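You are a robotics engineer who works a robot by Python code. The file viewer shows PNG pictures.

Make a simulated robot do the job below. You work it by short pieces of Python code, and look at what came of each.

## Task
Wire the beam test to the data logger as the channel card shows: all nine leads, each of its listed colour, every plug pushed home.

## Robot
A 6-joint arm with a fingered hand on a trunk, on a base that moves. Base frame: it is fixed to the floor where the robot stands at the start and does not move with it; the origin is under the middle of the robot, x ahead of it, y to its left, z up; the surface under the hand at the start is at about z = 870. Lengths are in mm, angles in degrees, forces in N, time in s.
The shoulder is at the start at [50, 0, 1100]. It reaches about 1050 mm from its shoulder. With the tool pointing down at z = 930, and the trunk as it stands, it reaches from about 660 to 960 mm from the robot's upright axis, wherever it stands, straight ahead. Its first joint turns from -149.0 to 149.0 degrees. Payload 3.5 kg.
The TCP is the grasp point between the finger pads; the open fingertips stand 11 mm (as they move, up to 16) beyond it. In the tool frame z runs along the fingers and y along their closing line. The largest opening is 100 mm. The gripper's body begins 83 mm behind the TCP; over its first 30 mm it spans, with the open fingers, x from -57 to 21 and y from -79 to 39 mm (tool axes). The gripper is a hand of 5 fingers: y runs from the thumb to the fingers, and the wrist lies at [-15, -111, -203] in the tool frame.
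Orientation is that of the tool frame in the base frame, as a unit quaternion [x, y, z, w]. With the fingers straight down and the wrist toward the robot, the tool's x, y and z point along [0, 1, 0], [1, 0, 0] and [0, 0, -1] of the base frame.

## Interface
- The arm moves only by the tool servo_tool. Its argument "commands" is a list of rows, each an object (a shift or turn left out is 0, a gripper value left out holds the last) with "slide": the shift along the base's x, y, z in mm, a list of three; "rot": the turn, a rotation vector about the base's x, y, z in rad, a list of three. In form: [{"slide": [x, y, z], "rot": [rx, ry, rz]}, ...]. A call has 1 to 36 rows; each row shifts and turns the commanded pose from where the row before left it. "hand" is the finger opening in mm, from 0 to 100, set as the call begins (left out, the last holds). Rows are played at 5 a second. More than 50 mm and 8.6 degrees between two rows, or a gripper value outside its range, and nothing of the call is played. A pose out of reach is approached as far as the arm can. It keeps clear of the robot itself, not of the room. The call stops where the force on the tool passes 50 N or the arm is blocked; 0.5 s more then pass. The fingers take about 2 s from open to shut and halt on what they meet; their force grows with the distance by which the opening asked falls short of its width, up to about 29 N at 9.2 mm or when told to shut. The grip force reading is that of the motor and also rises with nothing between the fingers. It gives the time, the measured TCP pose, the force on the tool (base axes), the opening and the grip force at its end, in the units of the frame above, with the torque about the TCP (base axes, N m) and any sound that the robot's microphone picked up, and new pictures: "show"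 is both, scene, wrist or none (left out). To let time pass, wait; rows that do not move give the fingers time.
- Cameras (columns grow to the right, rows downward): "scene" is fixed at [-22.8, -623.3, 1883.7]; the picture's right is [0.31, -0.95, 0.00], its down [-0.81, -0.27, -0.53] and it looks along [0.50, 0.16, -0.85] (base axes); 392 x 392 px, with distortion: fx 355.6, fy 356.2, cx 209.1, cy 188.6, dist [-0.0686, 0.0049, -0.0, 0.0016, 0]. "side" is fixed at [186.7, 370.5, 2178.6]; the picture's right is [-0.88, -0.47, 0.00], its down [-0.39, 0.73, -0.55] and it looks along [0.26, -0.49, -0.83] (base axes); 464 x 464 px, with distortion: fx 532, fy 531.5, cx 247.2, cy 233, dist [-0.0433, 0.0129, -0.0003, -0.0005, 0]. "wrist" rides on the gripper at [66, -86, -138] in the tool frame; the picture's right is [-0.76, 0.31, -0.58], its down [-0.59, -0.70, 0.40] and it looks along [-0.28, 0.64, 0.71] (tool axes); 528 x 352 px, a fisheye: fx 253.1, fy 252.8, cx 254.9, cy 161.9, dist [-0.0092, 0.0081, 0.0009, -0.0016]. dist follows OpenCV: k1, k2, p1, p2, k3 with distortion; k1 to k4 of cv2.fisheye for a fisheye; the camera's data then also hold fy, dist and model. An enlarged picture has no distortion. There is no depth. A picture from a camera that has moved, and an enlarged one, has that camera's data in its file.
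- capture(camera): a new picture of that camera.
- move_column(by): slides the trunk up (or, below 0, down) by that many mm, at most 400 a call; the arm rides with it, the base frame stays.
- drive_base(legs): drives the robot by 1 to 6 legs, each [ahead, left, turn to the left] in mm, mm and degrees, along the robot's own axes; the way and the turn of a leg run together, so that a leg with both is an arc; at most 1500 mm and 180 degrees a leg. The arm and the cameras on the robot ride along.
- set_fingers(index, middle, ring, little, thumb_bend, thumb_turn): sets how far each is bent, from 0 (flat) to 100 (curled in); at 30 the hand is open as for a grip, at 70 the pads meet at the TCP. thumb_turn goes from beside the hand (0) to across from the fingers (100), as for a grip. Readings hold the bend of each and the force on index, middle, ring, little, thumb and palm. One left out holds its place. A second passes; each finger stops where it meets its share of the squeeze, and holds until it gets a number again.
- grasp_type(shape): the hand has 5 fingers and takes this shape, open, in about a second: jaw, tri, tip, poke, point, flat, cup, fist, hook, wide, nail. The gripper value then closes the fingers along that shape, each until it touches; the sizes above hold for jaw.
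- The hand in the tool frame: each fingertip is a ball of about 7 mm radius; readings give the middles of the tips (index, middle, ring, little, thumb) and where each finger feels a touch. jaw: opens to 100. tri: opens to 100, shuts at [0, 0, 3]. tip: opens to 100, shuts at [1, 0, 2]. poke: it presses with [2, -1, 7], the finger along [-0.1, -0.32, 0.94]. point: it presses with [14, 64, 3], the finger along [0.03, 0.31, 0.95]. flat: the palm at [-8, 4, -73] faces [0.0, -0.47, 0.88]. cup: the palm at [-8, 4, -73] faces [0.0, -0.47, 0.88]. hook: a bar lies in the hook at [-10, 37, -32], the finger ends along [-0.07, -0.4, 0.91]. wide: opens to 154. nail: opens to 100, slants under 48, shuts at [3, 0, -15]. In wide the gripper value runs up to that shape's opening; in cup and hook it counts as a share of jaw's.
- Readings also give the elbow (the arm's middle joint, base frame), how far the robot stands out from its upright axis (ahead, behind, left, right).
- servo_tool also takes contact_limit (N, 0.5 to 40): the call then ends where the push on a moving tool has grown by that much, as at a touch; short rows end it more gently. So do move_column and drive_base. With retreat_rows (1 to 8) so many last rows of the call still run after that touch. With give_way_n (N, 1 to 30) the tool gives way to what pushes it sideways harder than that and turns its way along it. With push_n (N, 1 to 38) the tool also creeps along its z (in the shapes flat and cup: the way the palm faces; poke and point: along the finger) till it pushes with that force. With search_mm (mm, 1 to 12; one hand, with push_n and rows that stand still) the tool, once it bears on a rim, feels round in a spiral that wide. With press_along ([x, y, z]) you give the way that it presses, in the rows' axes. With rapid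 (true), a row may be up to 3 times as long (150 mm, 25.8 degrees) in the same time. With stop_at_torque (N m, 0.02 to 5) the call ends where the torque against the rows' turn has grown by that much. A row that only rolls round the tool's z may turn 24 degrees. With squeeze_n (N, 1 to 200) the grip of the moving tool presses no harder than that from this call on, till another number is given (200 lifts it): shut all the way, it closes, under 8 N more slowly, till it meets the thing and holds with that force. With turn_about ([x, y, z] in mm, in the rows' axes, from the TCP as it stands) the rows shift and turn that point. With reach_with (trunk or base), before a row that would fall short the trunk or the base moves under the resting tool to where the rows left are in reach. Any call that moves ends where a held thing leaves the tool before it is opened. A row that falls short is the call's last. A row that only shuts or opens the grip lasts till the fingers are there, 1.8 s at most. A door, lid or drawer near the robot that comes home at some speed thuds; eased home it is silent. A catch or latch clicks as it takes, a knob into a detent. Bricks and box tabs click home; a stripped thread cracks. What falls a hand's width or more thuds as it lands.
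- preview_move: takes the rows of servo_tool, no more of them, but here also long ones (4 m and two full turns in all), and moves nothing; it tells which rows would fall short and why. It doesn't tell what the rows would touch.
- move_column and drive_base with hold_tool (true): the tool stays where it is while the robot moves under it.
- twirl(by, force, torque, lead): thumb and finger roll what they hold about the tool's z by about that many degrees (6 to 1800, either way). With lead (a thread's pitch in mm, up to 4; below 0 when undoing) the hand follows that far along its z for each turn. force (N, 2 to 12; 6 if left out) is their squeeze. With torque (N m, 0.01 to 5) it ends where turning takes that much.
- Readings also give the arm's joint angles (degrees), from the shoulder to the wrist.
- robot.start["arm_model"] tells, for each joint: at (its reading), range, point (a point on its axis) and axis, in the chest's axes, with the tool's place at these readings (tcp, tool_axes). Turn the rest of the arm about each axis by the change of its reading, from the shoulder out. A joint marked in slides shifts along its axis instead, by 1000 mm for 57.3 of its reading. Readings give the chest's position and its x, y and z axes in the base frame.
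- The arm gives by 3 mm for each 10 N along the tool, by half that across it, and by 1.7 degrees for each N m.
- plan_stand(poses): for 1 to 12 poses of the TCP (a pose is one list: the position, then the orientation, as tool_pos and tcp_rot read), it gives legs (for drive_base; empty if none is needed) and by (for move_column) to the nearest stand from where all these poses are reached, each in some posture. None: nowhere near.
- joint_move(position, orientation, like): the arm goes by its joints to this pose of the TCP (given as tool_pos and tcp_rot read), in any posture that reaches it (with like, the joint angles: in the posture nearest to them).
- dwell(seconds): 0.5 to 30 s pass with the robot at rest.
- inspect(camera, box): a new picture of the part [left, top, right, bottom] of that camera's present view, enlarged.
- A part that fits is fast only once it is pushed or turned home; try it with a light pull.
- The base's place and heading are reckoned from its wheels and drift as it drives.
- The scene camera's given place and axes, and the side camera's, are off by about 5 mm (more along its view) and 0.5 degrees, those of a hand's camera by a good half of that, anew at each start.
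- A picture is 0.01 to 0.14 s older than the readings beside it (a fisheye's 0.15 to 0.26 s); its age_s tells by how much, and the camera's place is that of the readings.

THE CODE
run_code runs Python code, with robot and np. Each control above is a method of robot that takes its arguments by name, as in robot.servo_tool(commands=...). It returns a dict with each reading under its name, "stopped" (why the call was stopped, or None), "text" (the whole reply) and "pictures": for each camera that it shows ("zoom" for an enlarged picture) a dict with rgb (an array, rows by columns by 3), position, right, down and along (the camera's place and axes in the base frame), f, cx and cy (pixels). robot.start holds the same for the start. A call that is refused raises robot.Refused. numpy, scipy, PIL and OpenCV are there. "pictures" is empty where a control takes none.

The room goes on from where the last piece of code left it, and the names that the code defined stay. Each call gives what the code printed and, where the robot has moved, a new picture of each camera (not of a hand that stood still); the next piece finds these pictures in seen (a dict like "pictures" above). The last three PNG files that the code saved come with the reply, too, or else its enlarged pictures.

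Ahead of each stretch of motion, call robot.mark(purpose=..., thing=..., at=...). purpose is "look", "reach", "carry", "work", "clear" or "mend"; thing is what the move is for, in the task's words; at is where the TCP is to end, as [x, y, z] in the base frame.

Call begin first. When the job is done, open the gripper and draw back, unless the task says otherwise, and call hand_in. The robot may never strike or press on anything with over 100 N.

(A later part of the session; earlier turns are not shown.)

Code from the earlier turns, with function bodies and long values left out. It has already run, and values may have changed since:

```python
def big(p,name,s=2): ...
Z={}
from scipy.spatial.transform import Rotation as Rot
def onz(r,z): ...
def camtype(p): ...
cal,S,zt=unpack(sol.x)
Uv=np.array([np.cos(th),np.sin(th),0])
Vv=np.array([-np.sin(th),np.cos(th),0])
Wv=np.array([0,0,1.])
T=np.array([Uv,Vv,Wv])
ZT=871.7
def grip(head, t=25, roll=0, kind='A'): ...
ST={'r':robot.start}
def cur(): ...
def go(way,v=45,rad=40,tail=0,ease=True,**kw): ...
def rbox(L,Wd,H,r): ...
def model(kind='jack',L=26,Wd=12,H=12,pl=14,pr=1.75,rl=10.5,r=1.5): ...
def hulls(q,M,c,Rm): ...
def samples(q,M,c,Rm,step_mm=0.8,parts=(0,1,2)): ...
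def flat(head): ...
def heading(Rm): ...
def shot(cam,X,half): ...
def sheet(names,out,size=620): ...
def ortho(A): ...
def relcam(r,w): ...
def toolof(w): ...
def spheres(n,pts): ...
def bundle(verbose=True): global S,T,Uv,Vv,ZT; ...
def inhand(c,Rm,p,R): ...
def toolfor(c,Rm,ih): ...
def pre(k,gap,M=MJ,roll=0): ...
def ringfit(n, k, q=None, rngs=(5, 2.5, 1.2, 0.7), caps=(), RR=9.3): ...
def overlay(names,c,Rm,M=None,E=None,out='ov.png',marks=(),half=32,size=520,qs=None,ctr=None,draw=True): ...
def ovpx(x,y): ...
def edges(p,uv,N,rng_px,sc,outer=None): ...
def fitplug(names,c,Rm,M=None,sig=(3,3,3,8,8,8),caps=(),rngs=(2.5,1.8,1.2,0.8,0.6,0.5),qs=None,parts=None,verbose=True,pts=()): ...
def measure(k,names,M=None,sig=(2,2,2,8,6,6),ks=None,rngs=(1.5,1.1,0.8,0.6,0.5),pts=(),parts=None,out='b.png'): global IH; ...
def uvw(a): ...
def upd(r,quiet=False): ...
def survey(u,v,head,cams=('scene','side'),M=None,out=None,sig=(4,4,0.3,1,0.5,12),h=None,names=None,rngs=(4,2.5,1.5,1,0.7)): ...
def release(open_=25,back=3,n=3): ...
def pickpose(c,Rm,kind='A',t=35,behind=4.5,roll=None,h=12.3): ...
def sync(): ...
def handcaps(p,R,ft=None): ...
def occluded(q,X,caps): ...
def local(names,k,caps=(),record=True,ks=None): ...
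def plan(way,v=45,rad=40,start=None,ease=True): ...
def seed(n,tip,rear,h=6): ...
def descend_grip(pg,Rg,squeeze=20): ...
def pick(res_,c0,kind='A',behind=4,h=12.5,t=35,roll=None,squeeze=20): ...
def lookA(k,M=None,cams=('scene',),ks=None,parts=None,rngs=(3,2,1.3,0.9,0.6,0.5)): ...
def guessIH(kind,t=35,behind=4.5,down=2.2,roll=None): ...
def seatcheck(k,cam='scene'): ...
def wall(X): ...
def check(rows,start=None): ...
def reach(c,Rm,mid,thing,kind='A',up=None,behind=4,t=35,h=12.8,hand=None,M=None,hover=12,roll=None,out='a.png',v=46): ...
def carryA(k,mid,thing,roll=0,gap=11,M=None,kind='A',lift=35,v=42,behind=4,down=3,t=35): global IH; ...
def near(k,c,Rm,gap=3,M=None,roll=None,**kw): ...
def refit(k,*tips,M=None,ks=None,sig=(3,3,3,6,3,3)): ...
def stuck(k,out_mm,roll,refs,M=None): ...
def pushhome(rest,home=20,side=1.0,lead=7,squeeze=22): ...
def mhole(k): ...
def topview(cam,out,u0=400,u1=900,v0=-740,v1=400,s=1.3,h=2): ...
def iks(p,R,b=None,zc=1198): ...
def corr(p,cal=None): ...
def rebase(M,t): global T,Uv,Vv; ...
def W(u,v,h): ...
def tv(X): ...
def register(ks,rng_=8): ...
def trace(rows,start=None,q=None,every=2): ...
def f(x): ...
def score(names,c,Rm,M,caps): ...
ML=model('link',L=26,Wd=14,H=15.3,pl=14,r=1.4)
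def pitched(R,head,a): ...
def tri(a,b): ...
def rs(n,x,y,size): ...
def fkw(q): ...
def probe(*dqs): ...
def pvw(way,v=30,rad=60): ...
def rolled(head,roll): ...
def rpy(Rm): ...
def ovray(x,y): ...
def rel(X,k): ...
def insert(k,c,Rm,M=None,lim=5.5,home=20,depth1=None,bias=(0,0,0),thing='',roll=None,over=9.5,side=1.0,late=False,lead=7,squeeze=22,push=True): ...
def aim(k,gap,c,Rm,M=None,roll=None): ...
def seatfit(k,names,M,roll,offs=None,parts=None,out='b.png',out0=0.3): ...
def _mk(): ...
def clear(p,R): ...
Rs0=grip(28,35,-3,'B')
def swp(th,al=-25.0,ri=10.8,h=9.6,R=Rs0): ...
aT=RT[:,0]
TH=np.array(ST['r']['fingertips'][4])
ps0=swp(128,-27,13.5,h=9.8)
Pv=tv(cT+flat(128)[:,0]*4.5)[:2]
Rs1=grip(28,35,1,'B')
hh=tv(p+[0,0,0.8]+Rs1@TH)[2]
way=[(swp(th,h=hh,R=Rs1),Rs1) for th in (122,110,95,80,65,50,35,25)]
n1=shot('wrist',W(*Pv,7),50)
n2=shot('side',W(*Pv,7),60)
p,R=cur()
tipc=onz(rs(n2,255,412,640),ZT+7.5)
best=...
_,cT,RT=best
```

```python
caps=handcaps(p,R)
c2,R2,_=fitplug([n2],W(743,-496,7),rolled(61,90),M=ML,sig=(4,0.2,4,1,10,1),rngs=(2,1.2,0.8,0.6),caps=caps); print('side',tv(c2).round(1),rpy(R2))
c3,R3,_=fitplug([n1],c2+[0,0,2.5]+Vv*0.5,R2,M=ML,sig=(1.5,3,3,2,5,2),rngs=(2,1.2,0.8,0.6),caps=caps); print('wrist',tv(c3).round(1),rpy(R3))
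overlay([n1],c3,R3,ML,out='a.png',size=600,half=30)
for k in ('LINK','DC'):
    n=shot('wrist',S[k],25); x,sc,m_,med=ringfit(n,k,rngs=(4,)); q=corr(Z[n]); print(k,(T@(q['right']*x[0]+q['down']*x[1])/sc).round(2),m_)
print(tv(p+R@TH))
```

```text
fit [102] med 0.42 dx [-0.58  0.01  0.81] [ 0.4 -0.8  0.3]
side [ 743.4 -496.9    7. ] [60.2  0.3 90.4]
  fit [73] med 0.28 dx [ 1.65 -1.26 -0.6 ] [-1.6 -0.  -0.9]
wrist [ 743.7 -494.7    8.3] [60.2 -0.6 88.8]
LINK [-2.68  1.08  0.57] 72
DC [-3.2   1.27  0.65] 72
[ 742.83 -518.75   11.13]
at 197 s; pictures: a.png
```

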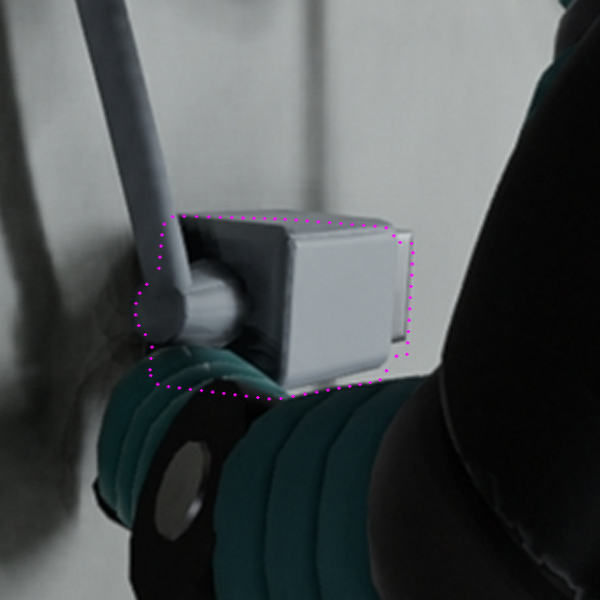

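```python
p,R=cur()
rows=[{'slide':uvw([np.cos(np.radians(a))*s,np.sin(np.radians(a))*s,dh])} for a,s,dh in [(152,2.5,0.8),(148,4.5,0.2),(142,5,0),(135,4,0),(130,1.5,0)]]+[{'slide':[0,0,0]}]
r=upd(robot.servo_tool(commands=rows,contact_limit=3)); p,R=sync(); caps=handcaps(p,R)
c0=W(735,-490,7); n1=shot('wrist',c0,50); n2=shot('side',c0,60); sheet([n1,n2],'a.png',640)
for hd in (35,45):
    c2,R2,_=fitplug([n2],W(757,-480,7)-flat(hd)[:,0]*24,rolled(hd,90),M=ML,sig=(5,0.2,5,1,12,1),rngs=(5,3,2,1.2,0.8,0.6),caps=caps); print('side',tv(c2).round(1),rpy(R2),score([n2],c2,R2,ML,caps))
overlay([n1,n2],c2,R2,ML,out='b.png',size=640,half=35)
```

```text
t 198.8 stop  uvh [ 712.4 -483.1   14.6] F [-0.3 -0.3  0.1] open 48.7 grip 0.0 ff [0.0, 0.0, 0.1, 0.1, 0.0, 0.0] q [38.0, 79.0, 13.0, 48.0, -91.0, -154.0] chest 1197.8
   cam-read [ 0.7 -0.4  0.2]
  fit [55] med 0.5 dx [ 2.5  -0.    0.81] [ 0.   7.4 -0.1]
side [ 739.9 -493.     7. ] [42.4 -0.1 90. ] [[0.242, 0.257]]
  fit [51] med 0.5 dx [ 5.04 -0.   -3.48] [-0.1  0.2 -0.1]
side [ 741.1 -490.9    7. ] [45.2 -0.1 89.9] [[0.245, 0.238]]
at 199 s; pictures: scene, wrist, side, a.png, b.png
```

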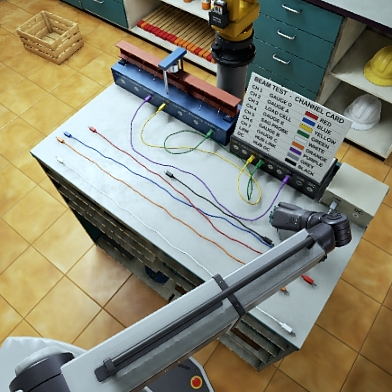

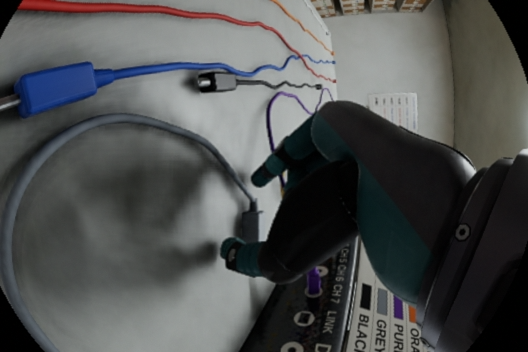

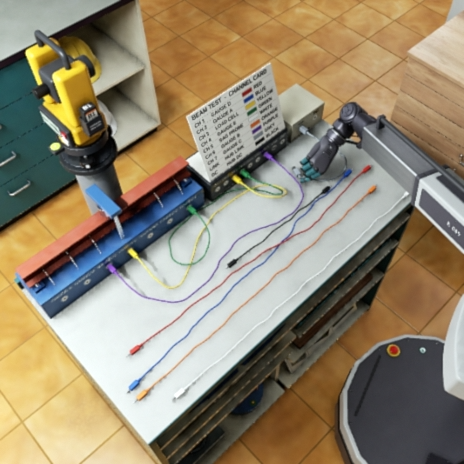

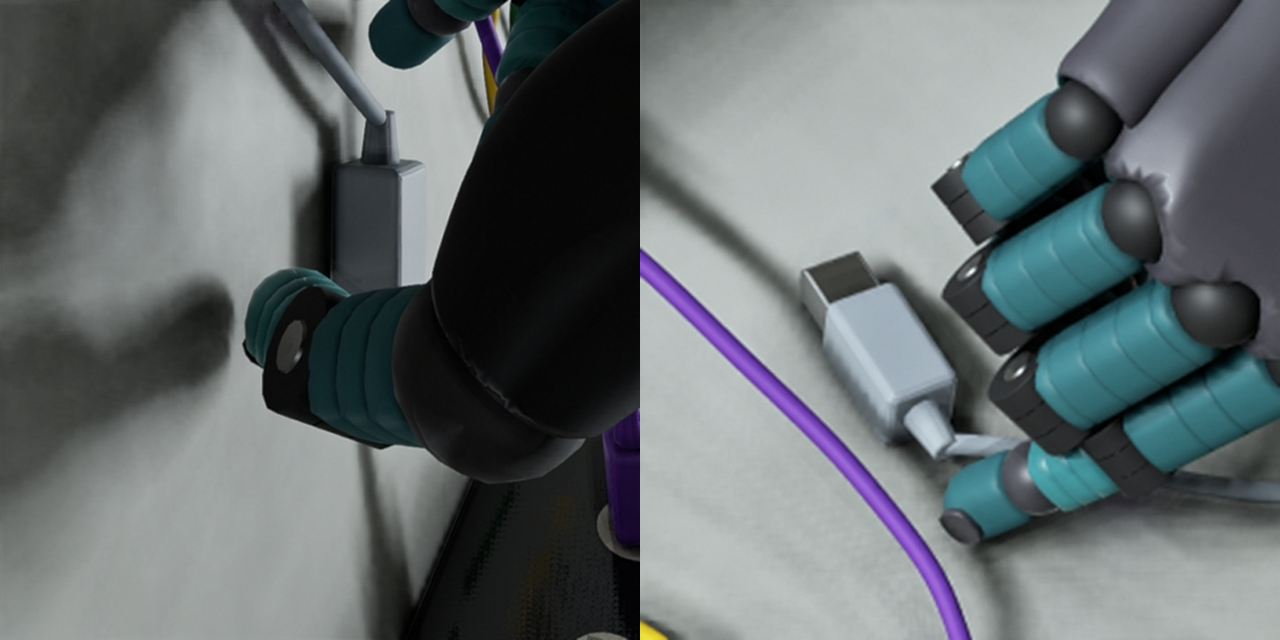

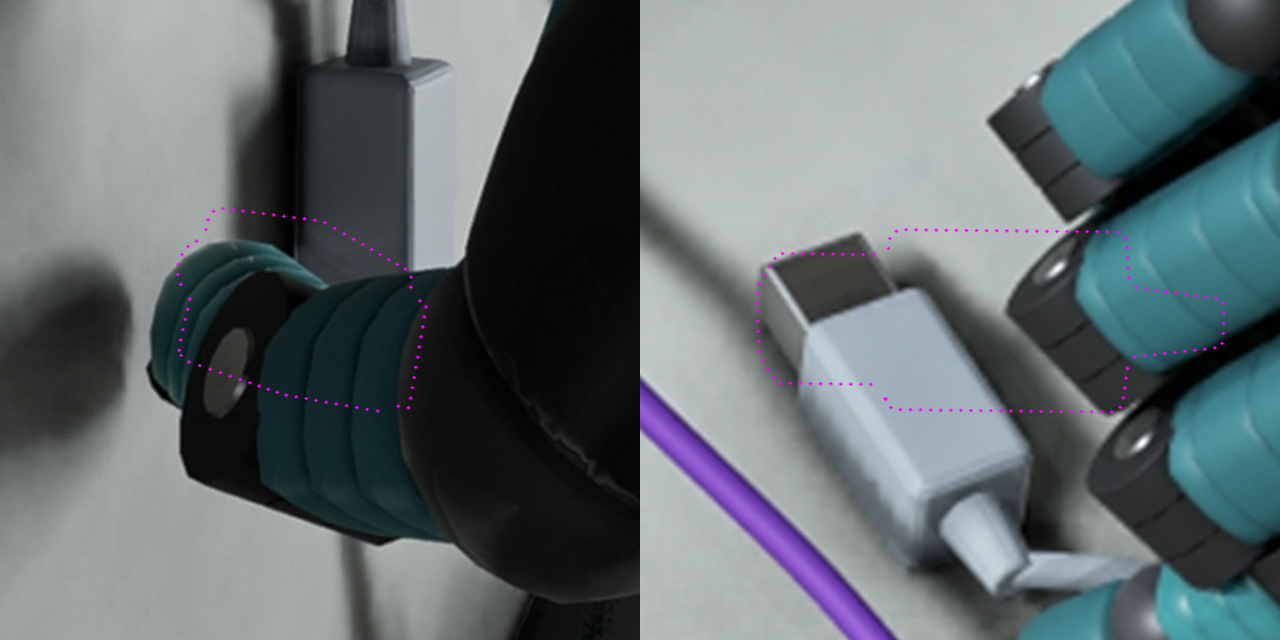

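```python
a_=onz(rs(n2,192,260,640),ZT+11); b_=onz(rs(n2,302,452,640),ZT+7); d=T@(a_-b_); hd=np.degrees(np.arctan2(d[1],d[0])); print(tv(a_),tv(b_),hd)
c0=(a_+b_)/2-flat(hd)[:,0]*1; c0[2]=ZT+7
c2,R2,_=fitplug([n2],c0,rolled(hd,90),M=ML,sig=(4,0.2,4,1,8,1),rngs=(3,2,1.2,0.8,0.6),caps=caps); print('side',tv(c2).round(1),rpy(R2),score([n2],c2,R2,ML,caps))
c3,R3,_=fitplug([n1],c2+[0,0,1.3]+uvw([-2,1,0]),R2,M=ML,sig=(3,0.7,3,1,2,1),rngs=(3,2,1.2,0.8,0.6),caps=caps); print('wrist',tv(c3).round(1),rpy(R3))
overlay([n1,n2],c2,R2,ML,out='b.png',size=640,half=35)
for k in ('LINK','DC'):
    n=shot('wrist',S[k],25); x,sc,m_,med=ringfit(n,k,rngs=(4,)); q=corr(Z[n]); print(k,(T@(q['right']*x[0]+q['down']*x[1])/sc).round(2),m_)
n4=shot('side',W(720,-470,10),130); big(Z[n4],'a.png')
print(tv(p+R@TH),tv(p+R@np.array(ST['r']['fingertips'][0])))
```

```text
[ 760.58 -480.68   11.  ] [ 715.81 -463.69    7.  ] -20.784661672672282
  fit [166] med 0.28 dx [-0.11  0.    0.18] [ 0.7  0.9 -0.4]
side [ 737.1 -472.     7. ] [-19.8  -0.4  90.7] [[0.183, 0.139]]
  fit [86] med 0.42 dx [ 1.88 -0.73 -2.76] [-0.7  2.2  0.7]
wrist [ 737.8 -469.     7.6] [-17.7   0.3  90. ]
LINK [-1.35  0.44  0.07] 72
DC [-1.69  0.54  0.07] 65
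[ 728.72 -511.25   11.69] [ 701.39 -456.82   12.54]
at 199 s; pictures: b.png, a.png
```

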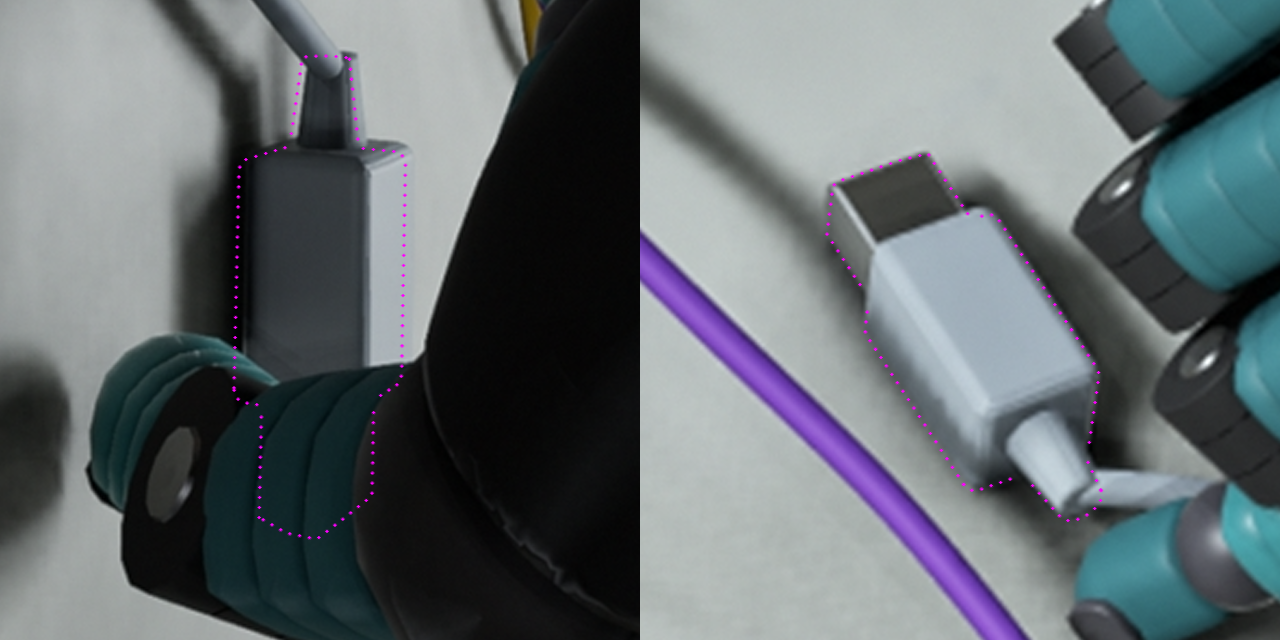

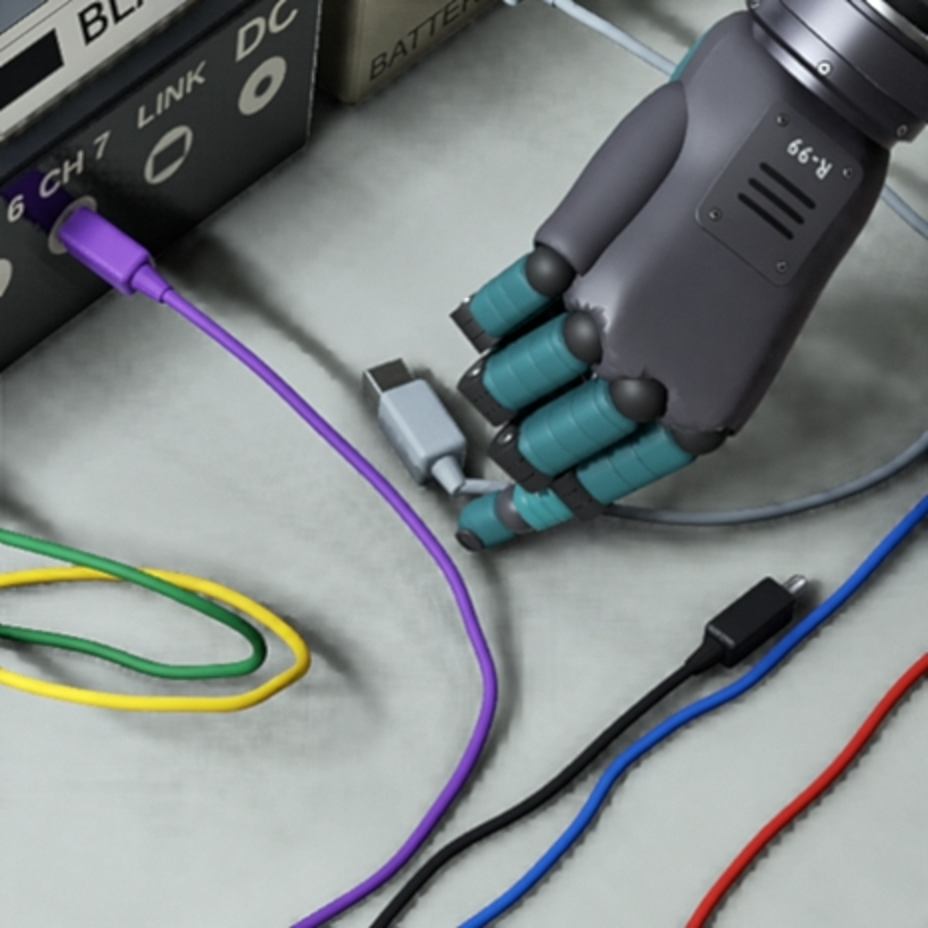

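```python
cT,RT=c2,R2; p,R=cur()
pg,Rg=pickpose(cT,flat(-19.5),'B',t=36,behind=3.5,roll=-2,h=13.5)
way=[(p+uvw([2,4,12]),R),(pg+[0,0,13],Rg)]
check(plan(way,35,15)); robot.mark(purpose='reach',thing='grey lead, loose plug',at=pg.tolist())
r=go(way,v=35,rad=15,tail=1,hand=28); p,R=sync(); caps=handcaps(p,R)
n1=shot('wrist',cT,45); c3,R3,_=fitplug([n1],cT,RT,M=ML,sig=(3,1.5,3,1,4,1),rngs=(3,2,1.2,0.8,0.6),caps=caps); print('wrist',tv(c3).round(1),rpy(R3)); overlay([n1],c3,R3,ML,out='a.png',size=600,half=35)
for k in ('LINK','DC'):
    n=shot('wrist',S[k],25); x,sc,m_,med=ringfit(n,k,rngs=(4,)); q=corr(Z[n]); print(k,(T@(q['right']*x[0]+q['down']*x[1])/sc).round(2),m_)
```

```text
check margin (18.8, 0, [37.0, 79.0, 13.0, 49.0, -91.0, -153.0]) clear (39.8, 0, 4)
t 201.7 stop  uvh [ 732.4 -469.9   24.8] F [-0.4 -1.  -0.2] open 28.5 grip 0.1 ff [0.0, 0.1, 0.1, 0.0, 0.1, 0.1] q [31.0, 78.0, 7.0, 45.0, -49.0, -119.0] chest 1197.8
   err [-0.3  1.2 -1.7] [ 0.06 -0.26  0.42]
   cam-read [-0.4 -0.2  1.8]
  fit [117] med 0.17 dx [ 1.23  0.1  -2.54] [-0.4  0.7  0.4]
wrist [ 739.1 -470.     7.1] [-19.2   0.   90.3]
LINK [-0.83  0.08 -1.52] 0
DC [-0.5   1.88  0.73] 45
at 202 s; pictures: scene, wrist, side, a.png
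```

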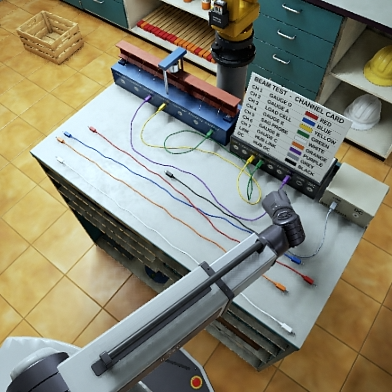

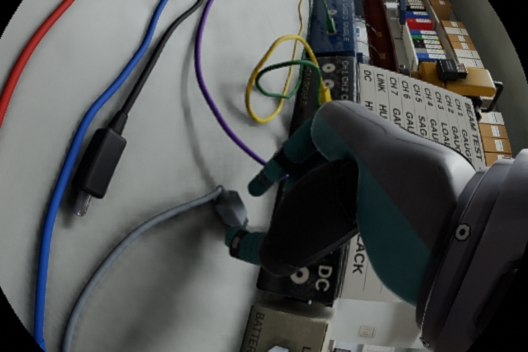

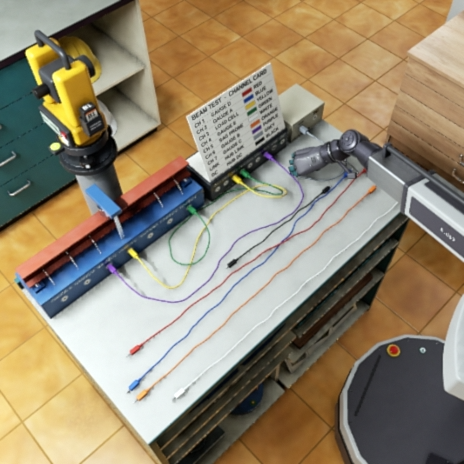

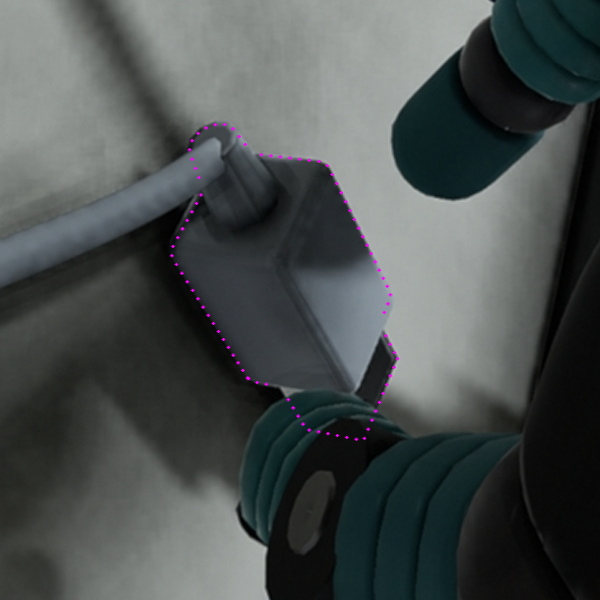

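```python
ok=pick((c3,flat(-19.3)),c3,'B',behind=3.5,h=12.4,t=36,roll=-2,squeeze=20); print(ok)
p,R=sync(); caps=handcaps(p,R)
g=guessIH('B',t=36,behind=3.5,down=2.8,roll=-2); IH=(g[0],g[1]@Rot.from_euler('x',90,degrees=True).as_matrix())
n1=shot('wrist',c3,45); cH,RH,_=fitplug([n1],p+R@IH[0],R@IH[1],M=ML,sig=(2,2,2,4,3,3),rngs=(3,2,1.2,0.8,0.6),caps=caps); print(inhand(cH,RH,p,R)[0],IH[0],rpy(RH)); overlay([n1],cH,RH,ML,out='a.png',size=600,half=35)
```

```text
t 203.0 stop  uvh [ 736.4 -470.2   11.7] F [ 0.2  0.2 -0.2] open 28.6 grip 0.1 ff [0.0, 0.0, 0.0, 0.0, 0.0, 0.0] q [31.0, 77.0, 8.0, 45.0, -48.0, -119.0] chest 1197.8
   err [ 1.7 -1.1 -1.6] [ 0.16 -0.2  -0.14]
t 204.3 stop  uvh [ 735.9 -470.4   12.1] F [-0.2  0.8  0.9] open 11.5 grip 19.8 ff [16.5, 0.0, 0.0, 0.1, 16.5, 0.0] q [31.0, 77.0, 8.0, 45.0, -48.0, -119.0] chest 1197.8
[[1.6, 8.7, 3.5], None, None, None, [0.1, -5.9, 2.4]] [1.7, 13.5, 3.8] [0.4, -11.0, 2.0]
True
   cam-read [ 0.  -1.3  1.1]
  fit [83] med 0.18 dx [-1.97  0.14 -0.93] [-3.5 -2.   1.3]
[1.36 2.27 5.92] [-0.14  1.35  7.22] [-21.5   1.6  86.7]
at 204 s; pictures: scene, wrist, side, a.png
```

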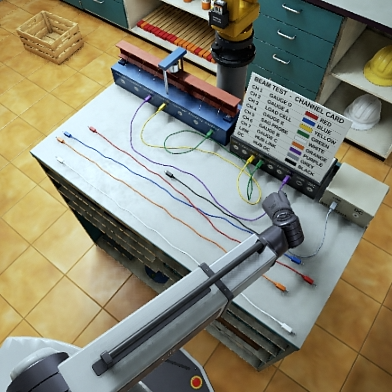

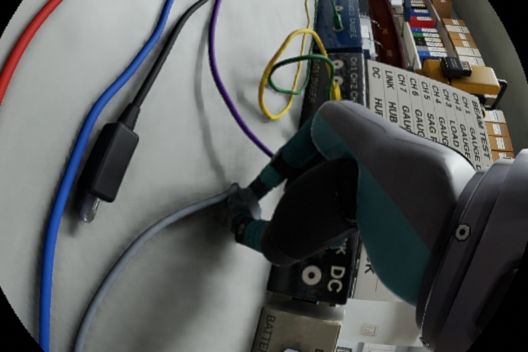

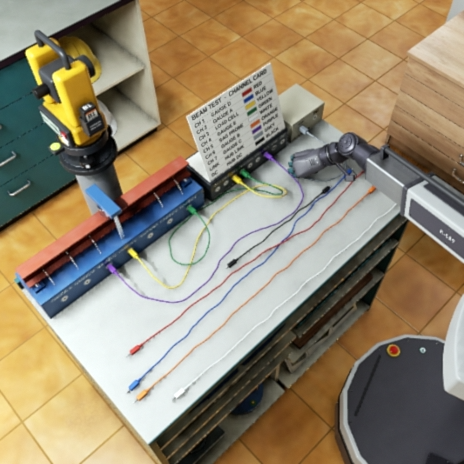

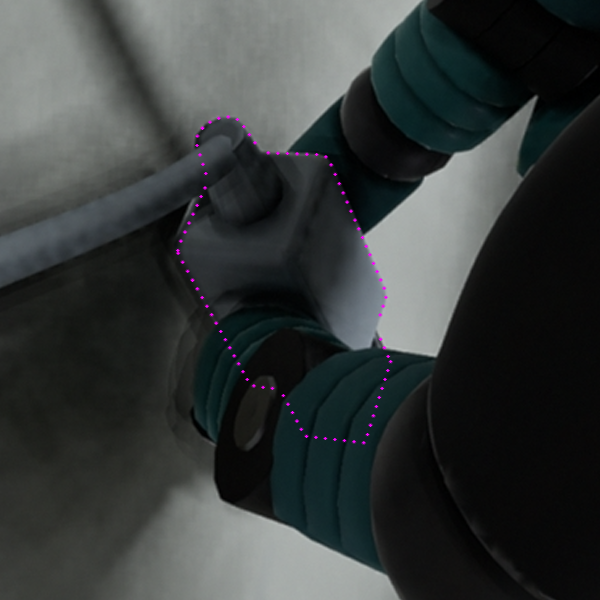

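```python
p,R=cur(); IH=inhand(cH,RH,p,R)
pe,Re=pre('LINK',10,M=ML,roll=91)
way=[(p+[0,0,22],R),(pe-Uv*22+[0,0,2],Re),(pe,Re)]
check(plan(way+[(pe+Uv*26,Re)],30,25))
robot.mark(purpose='carry',thing='grey lead, second plug, to LINK',at=pe.tolist())
r=go(way,v=30,rad=25,tail=1); print(r['fingertips'][0],r['fingertips'][4]); sync()
n1=shot('wrist',S['LINK']-Uv*22-Vv*12,50); n2=shot('scene',S['LINK']-Uv*15,60); n3=shot('side',S['LINK']-Uv*15,60); sheet([n1,n2,n3],'a.png',560)
```

```text
check margin (13.9, 10, [33.0, 82.0, 15.0, 52.0, -71.0, -132.0]) clear (14.7, 10, 3)
t 206.8 stop  uvh [ 801.9 -470.6   48.5] F [-0.1  0.5 -0.7] open 9.6 grip 20.1 ff [19.2, 0.0, 0.1, 0.1, 19.2, 0.1] q [34.0, 81.0, 14.0, 51.0, -71.0, -132.0] chest 1197.8
   err [ 1.6  2.2 -2.2] [-0.14  0.38  0.11]
[1.6, 12.7, 3.8] [-2.1, -10.5, 2.2]
   cam-read [-0.6 -0.9  1.3]
at 207 s; pictures: scene, wrist, side, a.png
```

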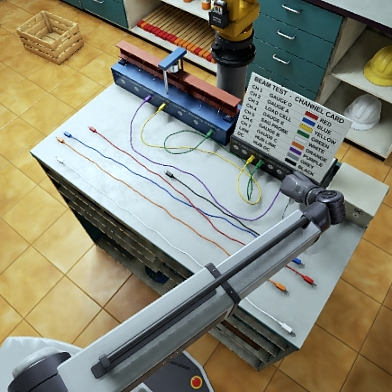

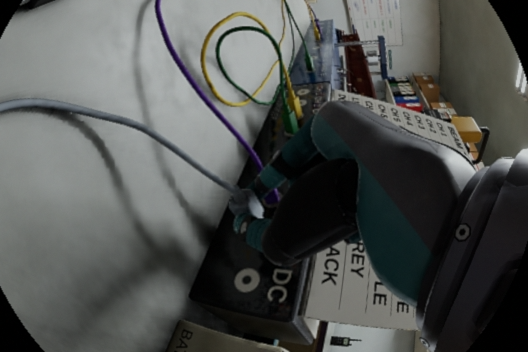

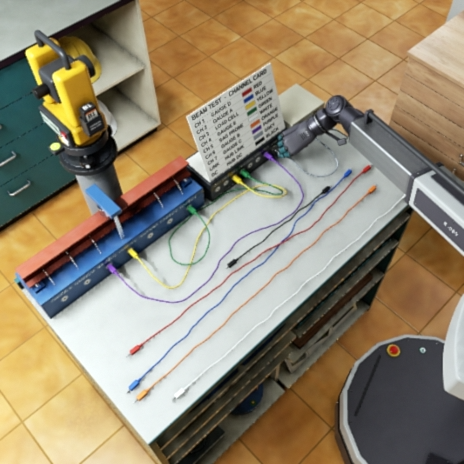

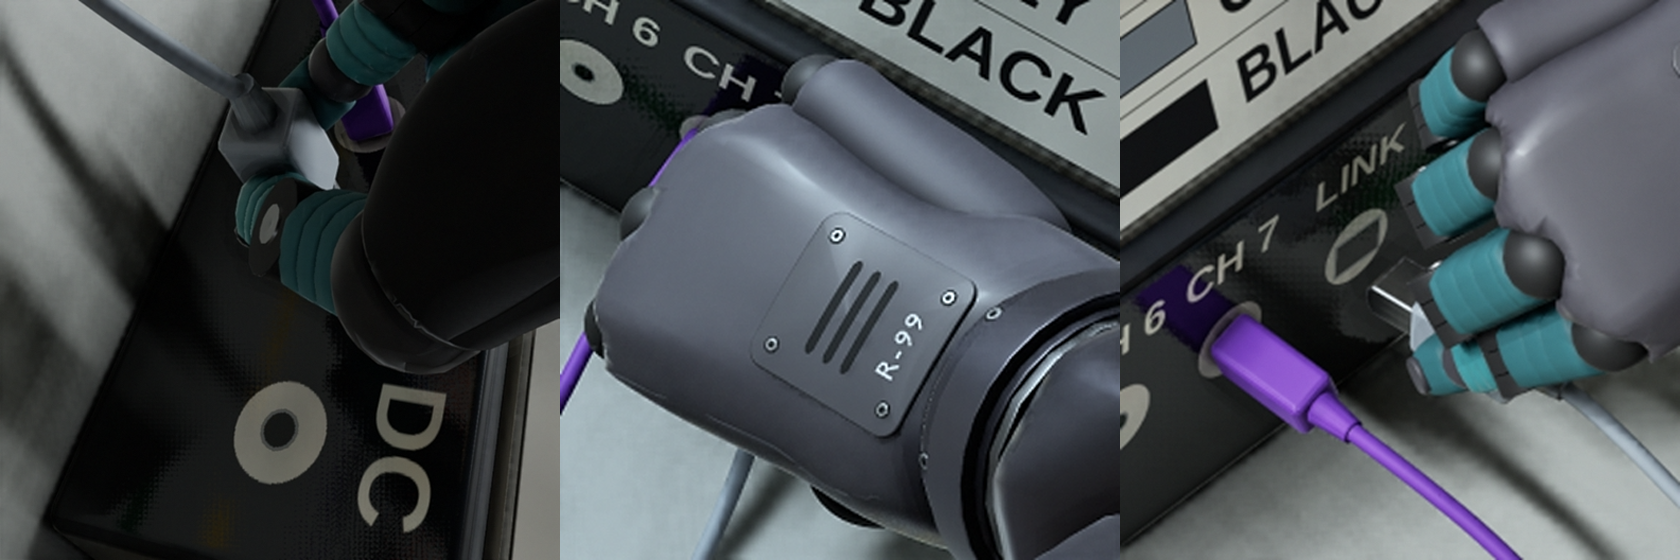

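```python
n3=shot('side',S['LINK']-Uv*15,50)
cH,RH=measure('LINK',[n1,n3],M=ML,ks={n1:['DC']},rngs=(3,2,1.3,0.9,0.6,0.5),sig=(2,2,2,6,6,6))
```

```text
ring wr180 DC [0.21 0.05] dr 0.33 72 0.77
  ring si183 LINK [0.04 0.11] dr 0.28 72 0.72
  fit [80, 59] med 0.29 dx [-1.43  1.08  1.11] [ 2.   6.2 -0.2]
tip - socket [-10.55   3.11  -0.09] yaw/pitch/roll [ 6.3 -0.5 92.9] in hand [1.9 1.2 4.2] [-20.1   3.2  19.6]
at 207 s; pictures: b.png
```

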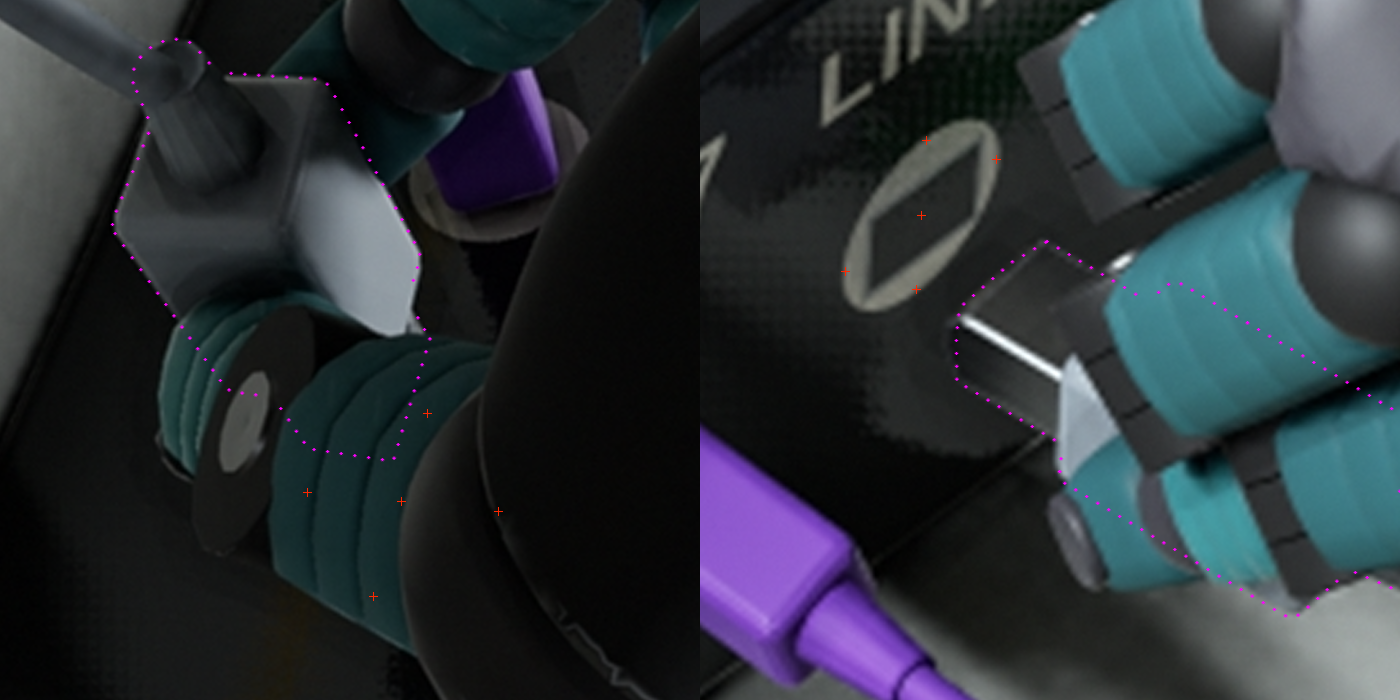

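```python
r=insert('LINK',cH,RH,M=ML,thing='grey plug, push into LINK',roll=90.5,over=8.5,side=0,lead=0,lim=6.5,home=19)
print(r['touch']); mhole('LINK'); sync()
n1=shot('wrist',S['LINK']-Uv*18-Vv*12,50); n3=shot('side',S['LINK']-Uv*15,45); sheet([n1,n3],'a.png',700)
```

```text
t 208.8 stop  uvh [ 815.5 -468.8   49.7] F [-4.8 -0.7 -0.3] open 9.5 grip 20.1 ff [19.1, 0.1, 0.1, 0.0, 19.9, 0.0] q [32.0, 82.0, 13.0, 49.0, -64.0, -128.0] chest 1197.8
[1.6, 12.7, 3.8] [-0.9, -11.5, 3.2]
t 210.4 stop  uvh [ 827.5 -470.    50.2] F [-17.2   0.7  -1.6] open 10.7 grip 21.9 ff [24.2, 0.0, 0.0, 0.0, 24.4, 0.0] q [32.0, 82.0, 14.0, 48.0, -65.0, -127.0] chest 1197.3
  >> heard: snap
[1.6, 12.7, 3.8] [1.5, -10.7, 2.0] [0.0, 0.07, 0.11]
[[1.0, 9.3, 3.4], None, None, None, [0.7, -6.5, 2.7]]
   F [-17.2   0.7  -1.6] M at hole [-25. -45. 104.]
   cam-read [-1.7 -0.5  1.6]
at 210 s; pictures: scene, wrist, side, a.png
```

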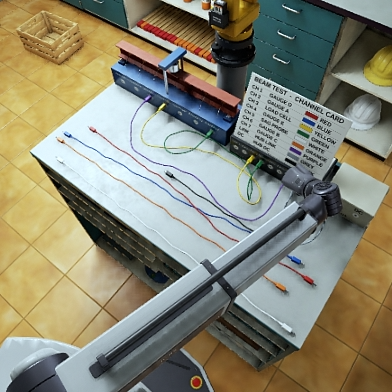

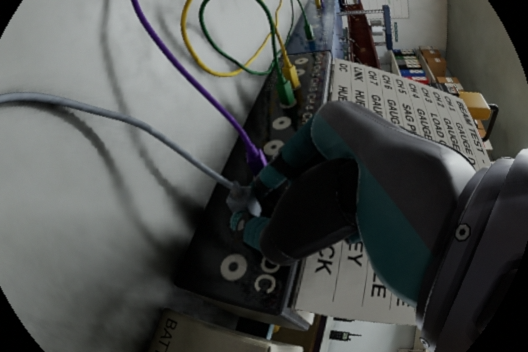

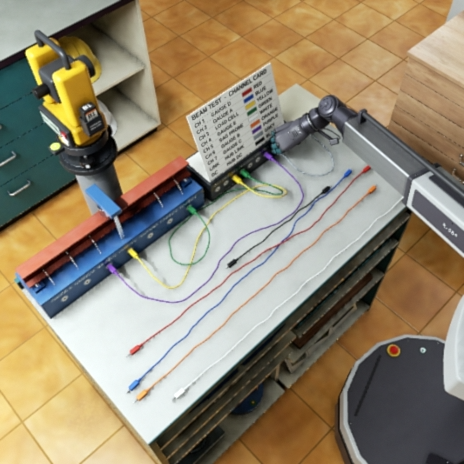

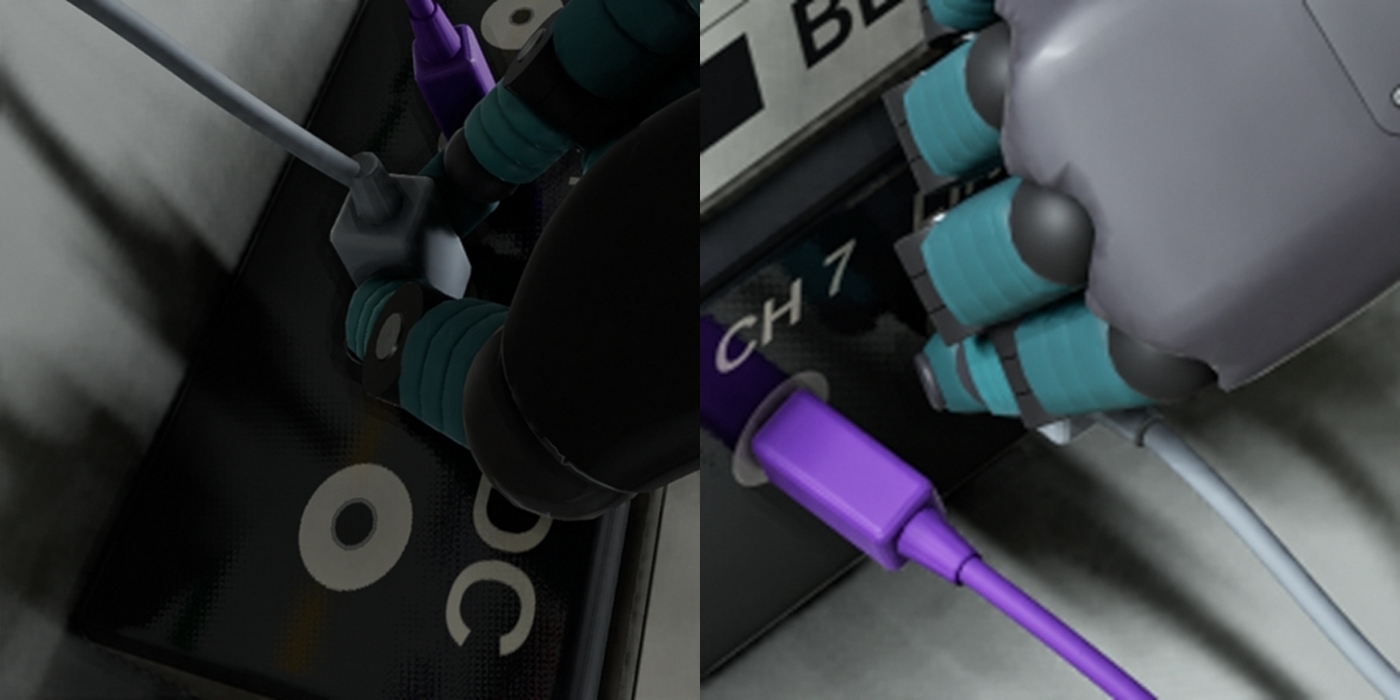

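```python
def ringoff(n,k):
    x,sc,m_,med=ringfit(n,k,rngs=(4 if camtype(Z[n])=='wrist' else 1.5,)); return tuple(x[:2]/sc)
_=seatfit('LINK',[n1],ML,90,offs=[ringoff(n1,'DC')])
nA=shot('side',W(637,-98,6),30); nB=shot('scene',W(637,-98,6),30); nC=shot('side',W(626,-487,6),30); sheet([nA,nB,nC],'a.png',520)
topview('side','c.png',u0=420,u1=900,v0=-740,v1=0,s=1.8)
```

```text
fit [40] med 0.35 dx [-1.96  0.59 -0.53] [-0.8 -1.1  2. ]
LINK gap 2.26 [-15.26   0.53   0.59] [-1.1  2.  89.3]
at 210 s; pictures: b.png, a.png, c.png
```

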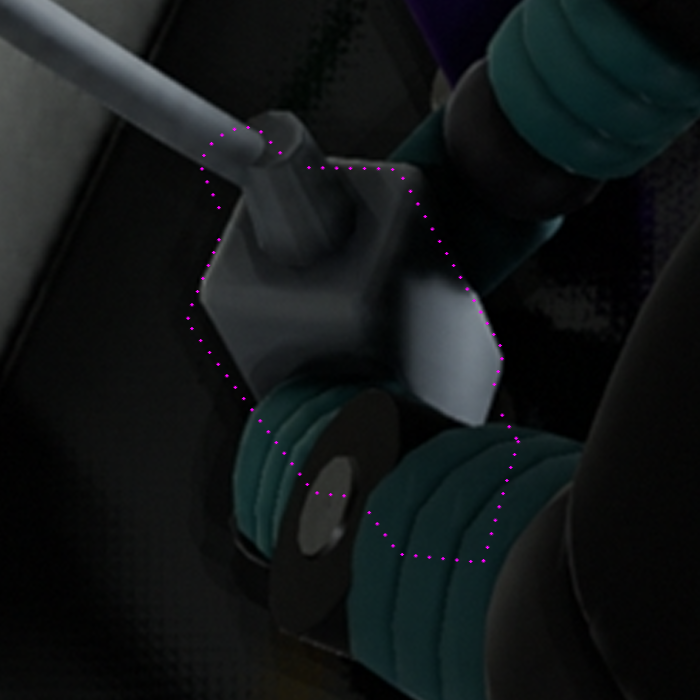

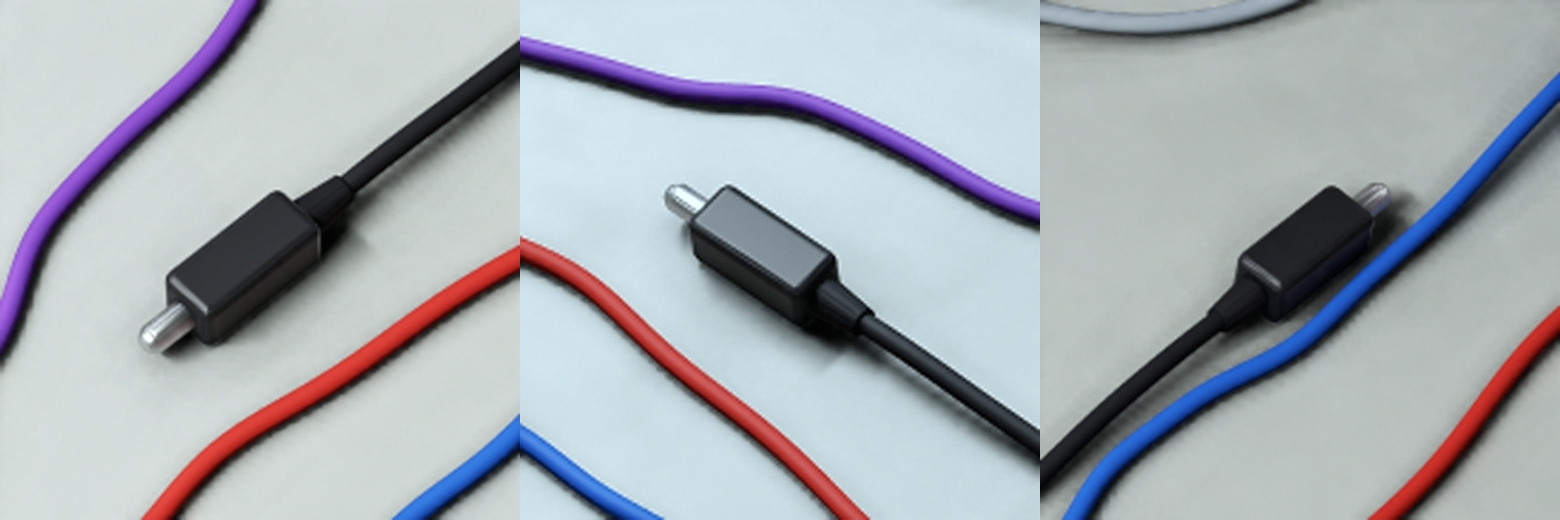

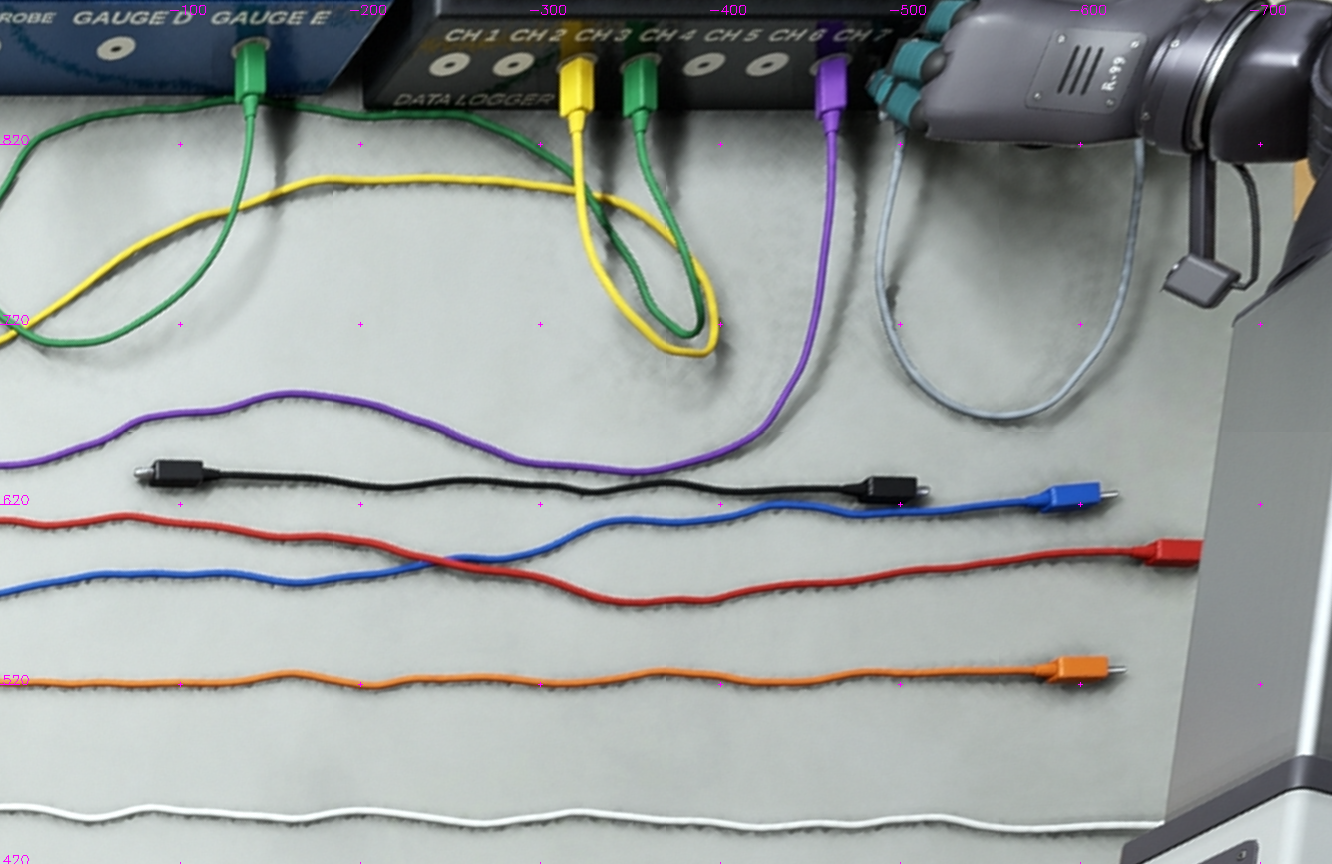

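```python
p,R=cur(); caps=handcaps(p,R); q=corr(Z[n1]); sc=q['f']/((S['LINK']-q['position'])@q['along']); o=ringoff(n1,'DC'); print(o); q['cx']+=o[0]*sc; q['cy']+=o[1]*sc
c2,R2,_=fitplug([n1],S['LINK']-Uv*13.5+Wv*0.8,flat(0)@Rot.from_euler('YX',[3,90],degrees=True).as_matrix(),M=ML,sig=(2,1,1,4,3,3),caps=caps,qs={n1:q},rngs=(1.5,1,0.7,0.5),parts={n1:(0,2)})
print(rel(c2,'LINK'),rpy(R2)); overlay([n1],c2,R2,ML,out='b.png',qs={n1:q},size=600,half=28)
for pl in (9,10,11):
  for pr in (2.5,2.75):
    M_=model(pl=pl,pr=pr); c3,R3,_=fitplug([nA,nB],W(637,-98,6),flat(90),M=M_,sig=(4,4,0.3,1,0.5,8),rngs=(3,2,1.2,0.8),verbose=False); print(pl,pr,tv(c3).round(1),rpy(R3),score([nA,nB],c3,R3,M_,()))
MD=model(pl=10,pr=2.75); cK,RK,_=fitplug([nA,nB],W(637,-98,6),flat(90),M=MD,sig=(4,4,0.3,1,0.5,8),rngs=(3,2,1.2,0.8)); overlay([nA,nB],cK,RK,MD,out='a.png',size=600,half=26)
```

```text
(np.float64(0.5943079054076676), np.float64(0.3098203532903466))
  fit [34] med 0.39 dx [-2.34  0.06 -0.16] [2.6 0.5 3.2]
[-15.83   0.16   0.99] [ 0.4  0.2 92.6]
9 2.5 [636.4 -94.5   5.9] [89.   0.1 -1.6] [[0.22, 0.238], [0.123, 0.244]]
9 2.75 [636.5 -94.5   5.8] [88.6  0.1 -2. ] [[0.224, 0.13], [0.101, 0.129]]
10 2.5 [636.5 -94.6   5.8] [88.6 -0.2 -1.8] [[0.222, 0.192], [0.109, 0.203]]
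10 2.75 [636.5 -94.6   5.7] [88.5 -0.1 -1.8] [[0.224, 0.057], [0.105, 0.11]]
11 2.5 [636.5 -94.6   5.8] [88.8 -0.  -1.6] [[0.22, 0.282], [0.118, 0.274]]
11 2.75 [636.5 -94.6   5.8] [88.6  0.  -1.9] [[0.225, 0.123], [0.101, 0.13]]
  fit [162, 145] med 0.29 dx [ 3.35  0.46 -0.25] [-1.8  0.1 -1.5]
at 210 s; pictures: b.png, a.png
```

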